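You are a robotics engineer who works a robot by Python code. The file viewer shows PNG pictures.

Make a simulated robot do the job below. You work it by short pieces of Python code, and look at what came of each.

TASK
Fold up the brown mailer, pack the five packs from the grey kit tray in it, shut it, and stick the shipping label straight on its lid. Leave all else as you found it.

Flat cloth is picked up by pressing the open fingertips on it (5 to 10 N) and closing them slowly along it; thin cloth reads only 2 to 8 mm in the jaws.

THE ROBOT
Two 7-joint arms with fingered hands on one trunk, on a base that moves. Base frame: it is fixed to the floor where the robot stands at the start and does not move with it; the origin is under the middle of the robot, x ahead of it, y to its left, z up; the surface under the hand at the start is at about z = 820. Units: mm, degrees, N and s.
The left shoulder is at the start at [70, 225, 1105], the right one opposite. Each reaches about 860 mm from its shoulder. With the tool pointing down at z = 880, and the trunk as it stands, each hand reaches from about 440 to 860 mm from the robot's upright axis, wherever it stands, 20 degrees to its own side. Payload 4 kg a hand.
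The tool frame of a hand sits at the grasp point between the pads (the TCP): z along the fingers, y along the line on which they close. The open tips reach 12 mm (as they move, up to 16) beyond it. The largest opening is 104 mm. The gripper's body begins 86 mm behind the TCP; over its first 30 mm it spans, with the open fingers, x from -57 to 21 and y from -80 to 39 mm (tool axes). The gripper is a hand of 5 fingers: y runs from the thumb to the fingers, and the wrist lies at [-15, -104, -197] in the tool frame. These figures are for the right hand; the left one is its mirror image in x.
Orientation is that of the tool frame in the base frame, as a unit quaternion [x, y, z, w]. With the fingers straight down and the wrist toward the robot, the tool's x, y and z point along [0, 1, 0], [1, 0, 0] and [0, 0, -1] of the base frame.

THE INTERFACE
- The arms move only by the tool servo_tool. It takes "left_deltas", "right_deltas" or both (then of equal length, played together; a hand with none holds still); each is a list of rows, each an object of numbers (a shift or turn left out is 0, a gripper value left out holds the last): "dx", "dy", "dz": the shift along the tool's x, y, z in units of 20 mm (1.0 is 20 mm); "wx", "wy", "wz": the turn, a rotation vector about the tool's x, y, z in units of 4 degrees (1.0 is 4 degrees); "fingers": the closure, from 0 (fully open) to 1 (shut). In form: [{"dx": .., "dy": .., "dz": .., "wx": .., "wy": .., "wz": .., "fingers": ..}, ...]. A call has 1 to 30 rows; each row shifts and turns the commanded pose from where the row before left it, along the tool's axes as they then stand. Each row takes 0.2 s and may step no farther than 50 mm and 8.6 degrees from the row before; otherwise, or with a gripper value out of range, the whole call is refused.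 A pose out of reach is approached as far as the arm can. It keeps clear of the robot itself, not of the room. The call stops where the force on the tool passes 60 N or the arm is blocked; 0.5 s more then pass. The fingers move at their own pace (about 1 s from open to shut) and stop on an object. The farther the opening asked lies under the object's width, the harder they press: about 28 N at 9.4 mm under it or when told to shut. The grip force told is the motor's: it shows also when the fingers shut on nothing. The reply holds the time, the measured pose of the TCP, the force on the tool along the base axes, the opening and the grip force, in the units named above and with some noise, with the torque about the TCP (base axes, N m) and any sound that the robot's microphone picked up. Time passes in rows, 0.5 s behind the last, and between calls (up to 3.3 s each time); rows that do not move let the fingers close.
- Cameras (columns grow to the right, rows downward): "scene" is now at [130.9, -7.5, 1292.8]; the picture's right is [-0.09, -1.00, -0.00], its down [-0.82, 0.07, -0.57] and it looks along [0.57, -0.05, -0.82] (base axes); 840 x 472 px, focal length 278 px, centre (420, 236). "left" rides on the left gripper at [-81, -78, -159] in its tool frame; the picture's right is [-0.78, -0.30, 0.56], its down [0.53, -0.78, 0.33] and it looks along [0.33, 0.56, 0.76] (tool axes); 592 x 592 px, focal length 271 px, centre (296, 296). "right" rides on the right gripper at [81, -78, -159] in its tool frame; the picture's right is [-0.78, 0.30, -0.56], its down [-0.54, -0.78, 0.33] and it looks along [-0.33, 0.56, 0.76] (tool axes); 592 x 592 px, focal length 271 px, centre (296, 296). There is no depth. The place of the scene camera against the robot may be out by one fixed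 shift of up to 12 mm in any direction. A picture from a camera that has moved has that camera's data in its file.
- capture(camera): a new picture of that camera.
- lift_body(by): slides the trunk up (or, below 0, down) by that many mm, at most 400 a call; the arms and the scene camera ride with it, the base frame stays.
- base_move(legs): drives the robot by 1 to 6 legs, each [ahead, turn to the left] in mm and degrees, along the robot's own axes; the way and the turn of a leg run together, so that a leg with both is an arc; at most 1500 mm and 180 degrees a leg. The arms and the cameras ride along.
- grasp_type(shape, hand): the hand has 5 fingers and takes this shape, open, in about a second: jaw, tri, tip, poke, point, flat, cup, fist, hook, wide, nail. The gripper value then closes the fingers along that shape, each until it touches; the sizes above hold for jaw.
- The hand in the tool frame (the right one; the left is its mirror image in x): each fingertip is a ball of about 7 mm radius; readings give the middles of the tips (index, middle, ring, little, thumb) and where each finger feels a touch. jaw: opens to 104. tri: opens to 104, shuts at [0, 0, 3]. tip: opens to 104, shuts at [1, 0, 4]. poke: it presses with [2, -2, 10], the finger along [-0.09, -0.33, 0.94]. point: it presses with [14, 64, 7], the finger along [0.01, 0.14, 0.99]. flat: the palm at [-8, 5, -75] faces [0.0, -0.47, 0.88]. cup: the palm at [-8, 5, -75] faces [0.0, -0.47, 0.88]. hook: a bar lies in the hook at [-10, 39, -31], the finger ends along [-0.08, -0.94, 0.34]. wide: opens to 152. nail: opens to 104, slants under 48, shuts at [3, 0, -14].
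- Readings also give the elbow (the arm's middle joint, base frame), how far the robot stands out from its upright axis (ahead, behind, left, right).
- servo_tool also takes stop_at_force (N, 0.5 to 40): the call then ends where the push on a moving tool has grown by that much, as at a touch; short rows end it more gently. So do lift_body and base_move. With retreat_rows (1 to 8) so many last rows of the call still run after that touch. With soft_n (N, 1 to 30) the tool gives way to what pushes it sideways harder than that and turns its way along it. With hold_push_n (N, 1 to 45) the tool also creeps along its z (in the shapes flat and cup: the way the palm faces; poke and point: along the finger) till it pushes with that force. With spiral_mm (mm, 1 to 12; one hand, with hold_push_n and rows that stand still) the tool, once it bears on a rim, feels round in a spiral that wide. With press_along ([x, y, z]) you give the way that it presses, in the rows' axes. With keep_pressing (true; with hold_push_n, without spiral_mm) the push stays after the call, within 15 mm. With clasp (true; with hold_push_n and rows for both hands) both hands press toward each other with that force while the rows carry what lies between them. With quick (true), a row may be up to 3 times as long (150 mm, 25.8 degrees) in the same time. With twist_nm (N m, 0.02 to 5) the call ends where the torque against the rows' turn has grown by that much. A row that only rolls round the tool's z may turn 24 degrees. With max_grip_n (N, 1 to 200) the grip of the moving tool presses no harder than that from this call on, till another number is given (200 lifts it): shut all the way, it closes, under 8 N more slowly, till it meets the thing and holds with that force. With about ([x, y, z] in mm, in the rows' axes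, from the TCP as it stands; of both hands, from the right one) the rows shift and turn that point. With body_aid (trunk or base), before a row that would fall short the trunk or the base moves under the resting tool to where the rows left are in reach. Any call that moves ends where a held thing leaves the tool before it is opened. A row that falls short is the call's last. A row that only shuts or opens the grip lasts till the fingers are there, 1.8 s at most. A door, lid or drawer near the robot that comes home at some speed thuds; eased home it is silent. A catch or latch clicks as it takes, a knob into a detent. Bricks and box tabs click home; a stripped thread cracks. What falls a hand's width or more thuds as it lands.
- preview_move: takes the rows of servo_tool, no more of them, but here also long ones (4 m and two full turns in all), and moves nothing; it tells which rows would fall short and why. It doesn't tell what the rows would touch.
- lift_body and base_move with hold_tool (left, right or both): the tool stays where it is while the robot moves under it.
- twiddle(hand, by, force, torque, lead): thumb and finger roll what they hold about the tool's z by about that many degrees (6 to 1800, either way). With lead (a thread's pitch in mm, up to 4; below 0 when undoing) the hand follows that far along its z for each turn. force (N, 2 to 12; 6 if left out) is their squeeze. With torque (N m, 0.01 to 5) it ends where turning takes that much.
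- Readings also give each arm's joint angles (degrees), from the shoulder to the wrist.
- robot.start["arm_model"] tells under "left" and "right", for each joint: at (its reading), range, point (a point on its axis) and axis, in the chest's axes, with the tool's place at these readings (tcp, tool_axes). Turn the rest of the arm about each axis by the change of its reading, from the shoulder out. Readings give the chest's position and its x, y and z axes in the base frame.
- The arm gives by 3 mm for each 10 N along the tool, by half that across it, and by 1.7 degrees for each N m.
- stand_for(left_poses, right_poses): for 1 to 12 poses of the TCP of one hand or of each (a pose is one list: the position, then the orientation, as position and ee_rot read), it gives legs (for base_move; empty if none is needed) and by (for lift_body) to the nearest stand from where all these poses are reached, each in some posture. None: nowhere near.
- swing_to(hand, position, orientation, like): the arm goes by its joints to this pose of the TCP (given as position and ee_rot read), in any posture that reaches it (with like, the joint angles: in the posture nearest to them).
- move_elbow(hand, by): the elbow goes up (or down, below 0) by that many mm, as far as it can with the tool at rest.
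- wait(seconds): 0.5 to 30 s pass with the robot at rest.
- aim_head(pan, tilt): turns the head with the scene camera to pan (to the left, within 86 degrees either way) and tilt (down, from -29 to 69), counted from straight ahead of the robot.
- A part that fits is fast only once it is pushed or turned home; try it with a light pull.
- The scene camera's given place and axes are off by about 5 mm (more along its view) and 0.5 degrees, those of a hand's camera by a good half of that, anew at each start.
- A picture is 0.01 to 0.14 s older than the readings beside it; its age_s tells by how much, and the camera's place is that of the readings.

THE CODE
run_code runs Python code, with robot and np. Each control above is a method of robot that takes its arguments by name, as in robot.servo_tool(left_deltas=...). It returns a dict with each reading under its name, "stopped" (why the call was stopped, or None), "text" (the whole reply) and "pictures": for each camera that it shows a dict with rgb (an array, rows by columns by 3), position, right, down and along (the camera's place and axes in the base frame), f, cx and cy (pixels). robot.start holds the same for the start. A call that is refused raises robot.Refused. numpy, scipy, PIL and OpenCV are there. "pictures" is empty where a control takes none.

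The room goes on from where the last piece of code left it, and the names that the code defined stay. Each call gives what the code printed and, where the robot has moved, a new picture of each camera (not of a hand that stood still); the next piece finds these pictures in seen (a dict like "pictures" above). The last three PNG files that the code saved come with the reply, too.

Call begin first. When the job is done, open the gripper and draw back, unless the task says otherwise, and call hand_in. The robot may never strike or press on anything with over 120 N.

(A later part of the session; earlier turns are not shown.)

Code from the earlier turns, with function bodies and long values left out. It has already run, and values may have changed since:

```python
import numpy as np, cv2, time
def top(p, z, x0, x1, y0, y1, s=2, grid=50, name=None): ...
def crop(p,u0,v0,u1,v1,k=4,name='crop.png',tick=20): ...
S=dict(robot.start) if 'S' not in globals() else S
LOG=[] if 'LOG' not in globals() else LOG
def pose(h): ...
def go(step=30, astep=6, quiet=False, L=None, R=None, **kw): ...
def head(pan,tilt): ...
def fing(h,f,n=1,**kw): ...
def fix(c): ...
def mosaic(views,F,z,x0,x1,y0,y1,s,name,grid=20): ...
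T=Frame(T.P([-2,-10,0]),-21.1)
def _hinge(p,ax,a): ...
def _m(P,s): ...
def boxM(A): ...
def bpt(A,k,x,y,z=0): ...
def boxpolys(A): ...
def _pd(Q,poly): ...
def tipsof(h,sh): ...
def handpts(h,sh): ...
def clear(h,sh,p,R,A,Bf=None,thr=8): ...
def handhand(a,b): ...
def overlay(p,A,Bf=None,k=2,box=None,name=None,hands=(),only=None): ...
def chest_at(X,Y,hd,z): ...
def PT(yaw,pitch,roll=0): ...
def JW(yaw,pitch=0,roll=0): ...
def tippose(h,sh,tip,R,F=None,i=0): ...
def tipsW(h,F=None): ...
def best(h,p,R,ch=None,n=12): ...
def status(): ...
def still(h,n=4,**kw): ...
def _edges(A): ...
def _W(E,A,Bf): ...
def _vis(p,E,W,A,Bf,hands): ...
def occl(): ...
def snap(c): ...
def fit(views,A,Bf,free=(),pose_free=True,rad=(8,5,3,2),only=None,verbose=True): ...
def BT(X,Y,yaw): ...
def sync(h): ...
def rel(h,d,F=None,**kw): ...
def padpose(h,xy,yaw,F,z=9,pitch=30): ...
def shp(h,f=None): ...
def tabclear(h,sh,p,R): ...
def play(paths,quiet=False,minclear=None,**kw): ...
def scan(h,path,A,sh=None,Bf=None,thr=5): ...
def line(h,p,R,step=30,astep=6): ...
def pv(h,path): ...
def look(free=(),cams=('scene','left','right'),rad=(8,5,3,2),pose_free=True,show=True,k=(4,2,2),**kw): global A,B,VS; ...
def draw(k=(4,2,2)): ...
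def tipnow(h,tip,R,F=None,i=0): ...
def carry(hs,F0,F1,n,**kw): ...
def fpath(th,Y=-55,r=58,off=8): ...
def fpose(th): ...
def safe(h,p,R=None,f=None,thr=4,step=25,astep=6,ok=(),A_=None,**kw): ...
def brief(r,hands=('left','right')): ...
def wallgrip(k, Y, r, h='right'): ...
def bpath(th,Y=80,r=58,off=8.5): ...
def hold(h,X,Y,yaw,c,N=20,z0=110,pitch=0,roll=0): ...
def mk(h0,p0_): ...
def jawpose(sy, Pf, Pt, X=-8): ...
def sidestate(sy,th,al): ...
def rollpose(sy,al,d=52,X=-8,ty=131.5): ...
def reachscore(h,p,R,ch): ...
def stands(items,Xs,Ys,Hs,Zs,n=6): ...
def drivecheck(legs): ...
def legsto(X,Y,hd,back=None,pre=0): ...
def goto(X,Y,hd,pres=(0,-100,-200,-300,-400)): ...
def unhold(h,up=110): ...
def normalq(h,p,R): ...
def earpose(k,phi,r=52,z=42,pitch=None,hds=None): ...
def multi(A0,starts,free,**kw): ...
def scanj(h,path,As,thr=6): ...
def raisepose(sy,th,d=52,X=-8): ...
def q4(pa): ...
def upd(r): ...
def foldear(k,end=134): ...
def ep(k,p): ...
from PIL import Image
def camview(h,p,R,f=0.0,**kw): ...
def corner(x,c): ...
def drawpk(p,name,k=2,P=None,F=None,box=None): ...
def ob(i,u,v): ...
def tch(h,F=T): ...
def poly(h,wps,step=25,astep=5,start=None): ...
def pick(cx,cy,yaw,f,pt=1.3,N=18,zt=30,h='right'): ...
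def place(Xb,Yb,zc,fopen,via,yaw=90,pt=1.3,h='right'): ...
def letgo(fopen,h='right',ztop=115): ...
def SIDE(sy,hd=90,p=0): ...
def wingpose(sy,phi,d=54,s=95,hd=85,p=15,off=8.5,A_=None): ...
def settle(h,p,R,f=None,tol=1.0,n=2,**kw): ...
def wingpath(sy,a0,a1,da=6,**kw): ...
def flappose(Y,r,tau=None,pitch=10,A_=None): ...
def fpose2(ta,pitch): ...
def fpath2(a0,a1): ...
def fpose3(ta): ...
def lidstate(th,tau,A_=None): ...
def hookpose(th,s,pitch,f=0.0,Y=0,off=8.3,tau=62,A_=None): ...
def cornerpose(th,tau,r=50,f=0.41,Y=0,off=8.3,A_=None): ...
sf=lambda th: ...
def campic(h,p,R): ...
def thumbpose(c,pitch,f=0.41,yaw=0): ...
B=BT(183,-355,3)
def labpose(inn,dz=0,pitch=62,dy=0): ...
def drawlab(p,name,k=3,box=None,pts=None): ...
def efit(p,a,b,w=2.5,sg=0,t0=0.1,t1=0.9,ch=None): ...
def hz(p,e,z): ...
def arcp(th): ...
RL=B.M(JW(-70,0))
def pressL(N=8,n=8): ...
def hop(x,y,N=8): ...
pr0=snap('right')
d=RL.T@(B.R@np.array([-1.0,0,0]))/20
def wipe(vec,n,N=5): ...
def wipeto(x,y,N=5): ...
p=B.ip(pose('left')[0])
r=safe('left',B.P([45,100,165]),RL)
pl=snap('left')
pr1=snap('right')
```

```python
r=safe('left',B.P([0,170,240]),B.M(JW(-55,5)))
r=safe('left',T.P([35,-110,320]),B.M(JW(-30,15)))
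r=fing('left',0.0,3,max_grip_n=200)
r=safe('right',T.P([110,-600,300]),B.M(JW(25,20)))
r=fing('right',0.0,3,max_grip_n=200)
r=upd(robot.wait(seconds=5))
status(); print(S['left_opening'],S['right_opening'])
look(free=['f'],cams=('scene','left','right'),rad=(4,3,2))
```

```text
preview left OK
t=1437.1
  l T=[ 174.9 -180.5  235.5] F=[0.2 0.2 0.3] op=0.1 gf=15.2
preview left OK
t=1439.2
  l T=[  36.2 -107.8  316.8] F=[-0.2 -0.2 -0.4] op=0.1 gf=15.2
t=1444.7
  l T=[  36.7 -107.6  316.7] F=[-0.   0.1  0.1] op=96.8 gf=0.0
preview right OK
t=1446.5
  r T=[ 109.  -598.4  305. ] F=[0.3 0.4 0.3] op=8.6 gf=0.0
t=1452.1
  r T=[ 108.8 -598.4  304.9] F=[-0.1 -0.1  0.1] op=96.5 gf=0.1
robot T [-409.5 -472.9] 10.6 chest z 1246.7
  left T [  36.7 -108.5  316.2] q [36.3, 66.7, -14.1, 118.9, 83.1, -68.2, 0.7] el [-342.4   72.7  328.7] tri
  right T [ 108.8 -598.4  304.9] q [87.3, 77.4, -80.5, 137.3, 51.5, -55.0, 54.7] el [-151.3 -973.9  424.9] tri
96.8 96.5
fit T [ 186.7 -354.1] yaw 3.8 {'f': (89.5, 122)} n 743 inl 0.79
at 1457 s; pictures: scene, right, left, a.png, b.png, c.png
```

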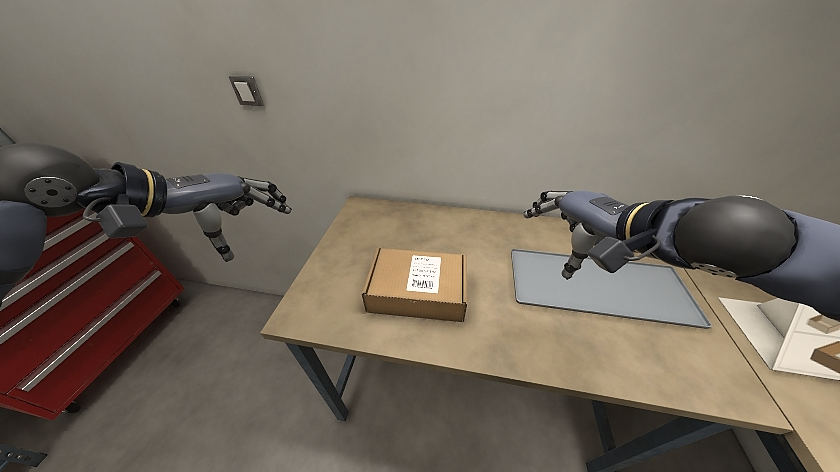

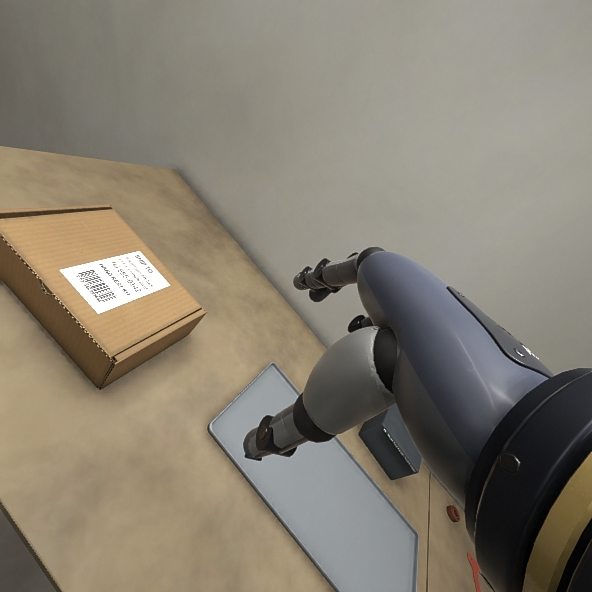

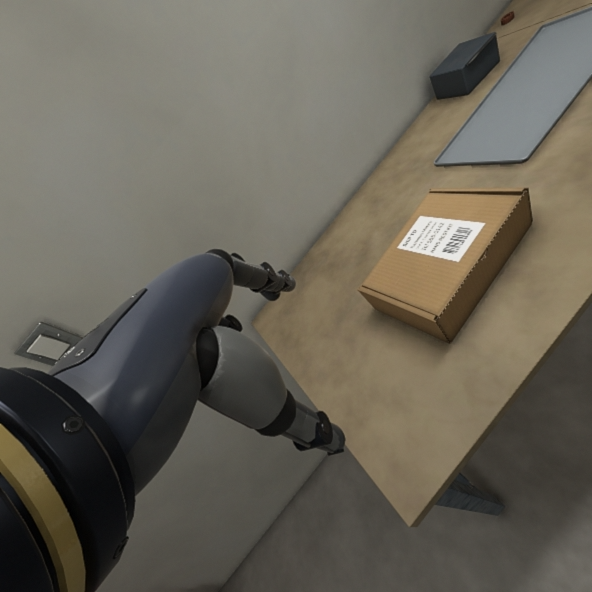

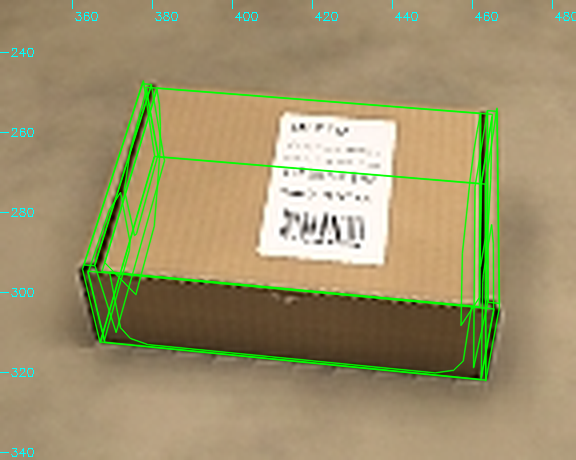

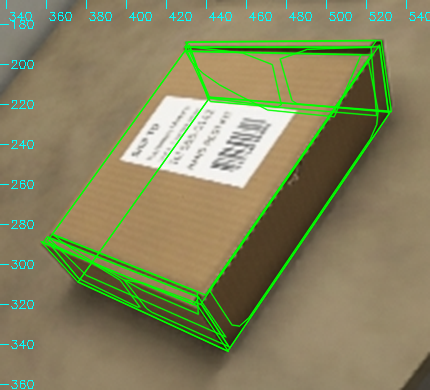

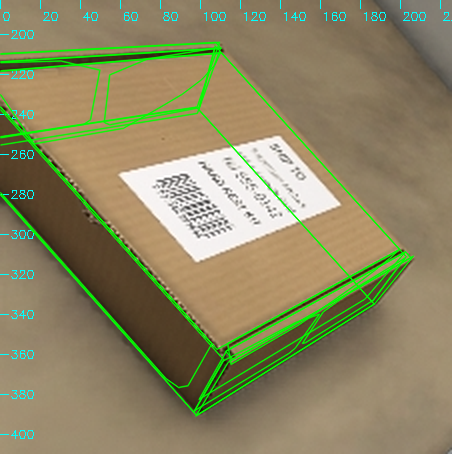

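```python
head(-35,35)
p=snap('scene'); Image.fromarray(p['rgb']).resize((1260,708),Image.LANCZOS).save('a.png')
Image.fromarray(robot.start['pictures']['scene']['rgb']).resize((1260,708),Image.LANCZOS).save('b.png')
head(0,42)
print([l for l in LOG[-1].split('\n') if 'stops' in l])
```

```text
['stops so far: 1, the hardest at 62 N']
at 1463 s; pictures: scene, a.png, b.png
```

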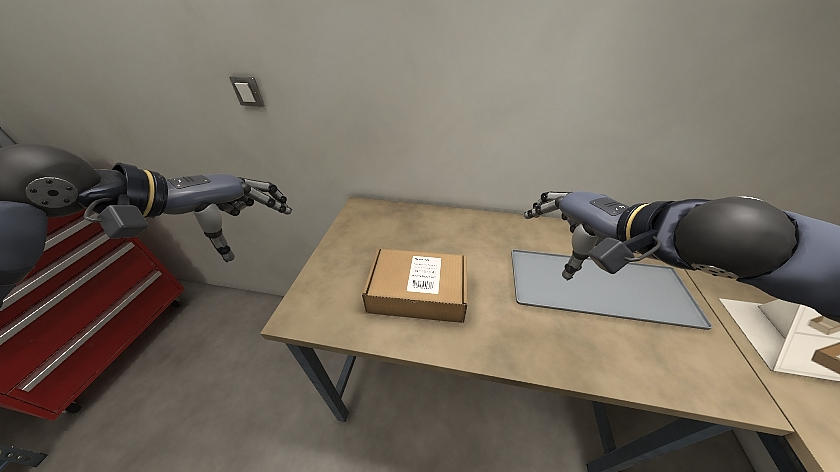

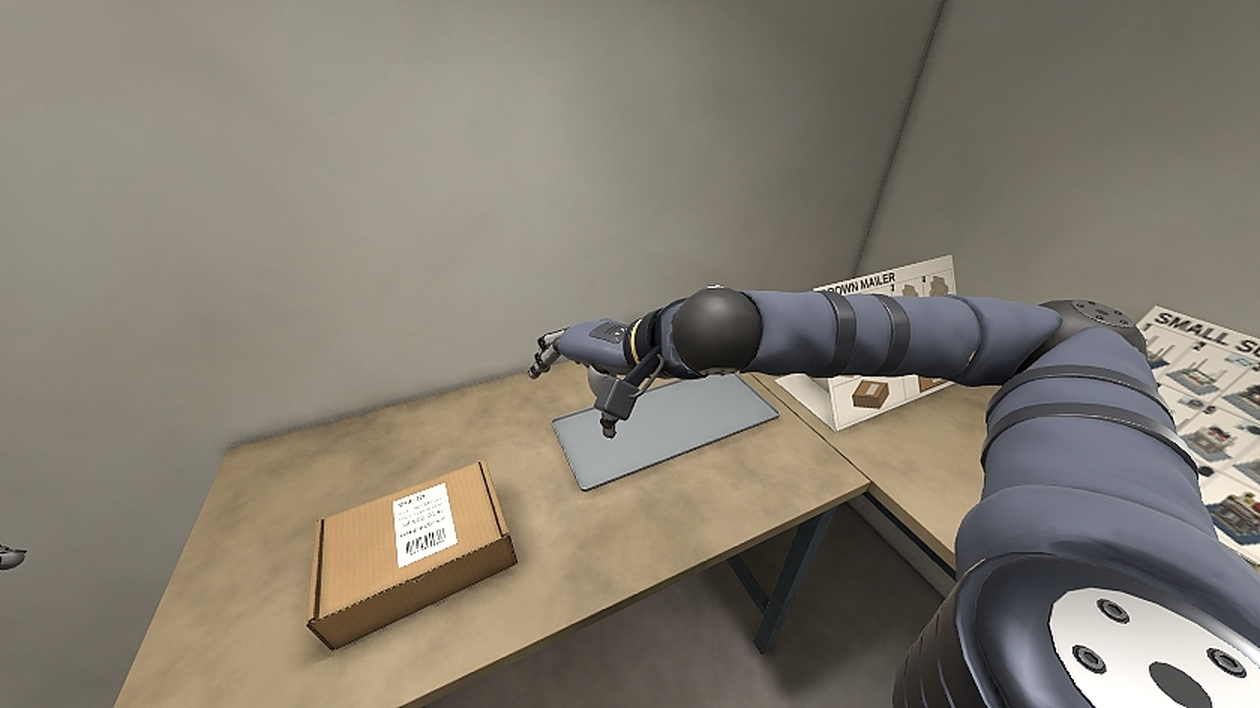

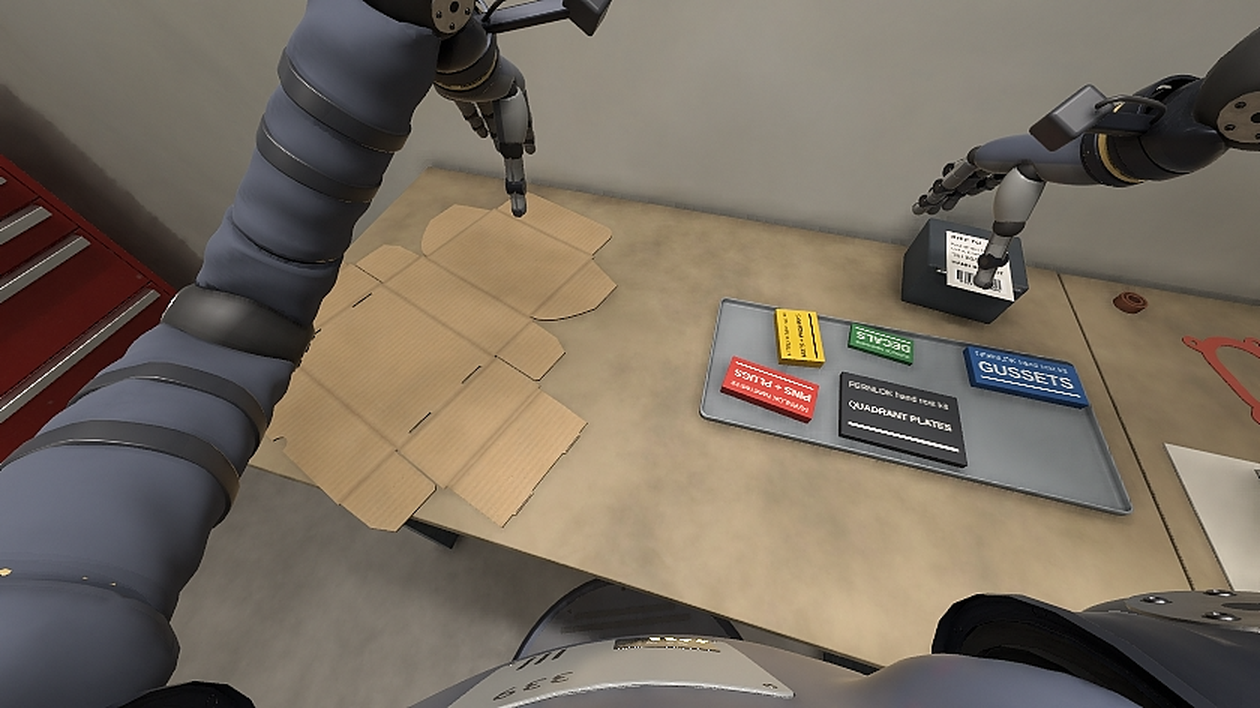

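Request:
hand_in()

```text
Handed in.
```

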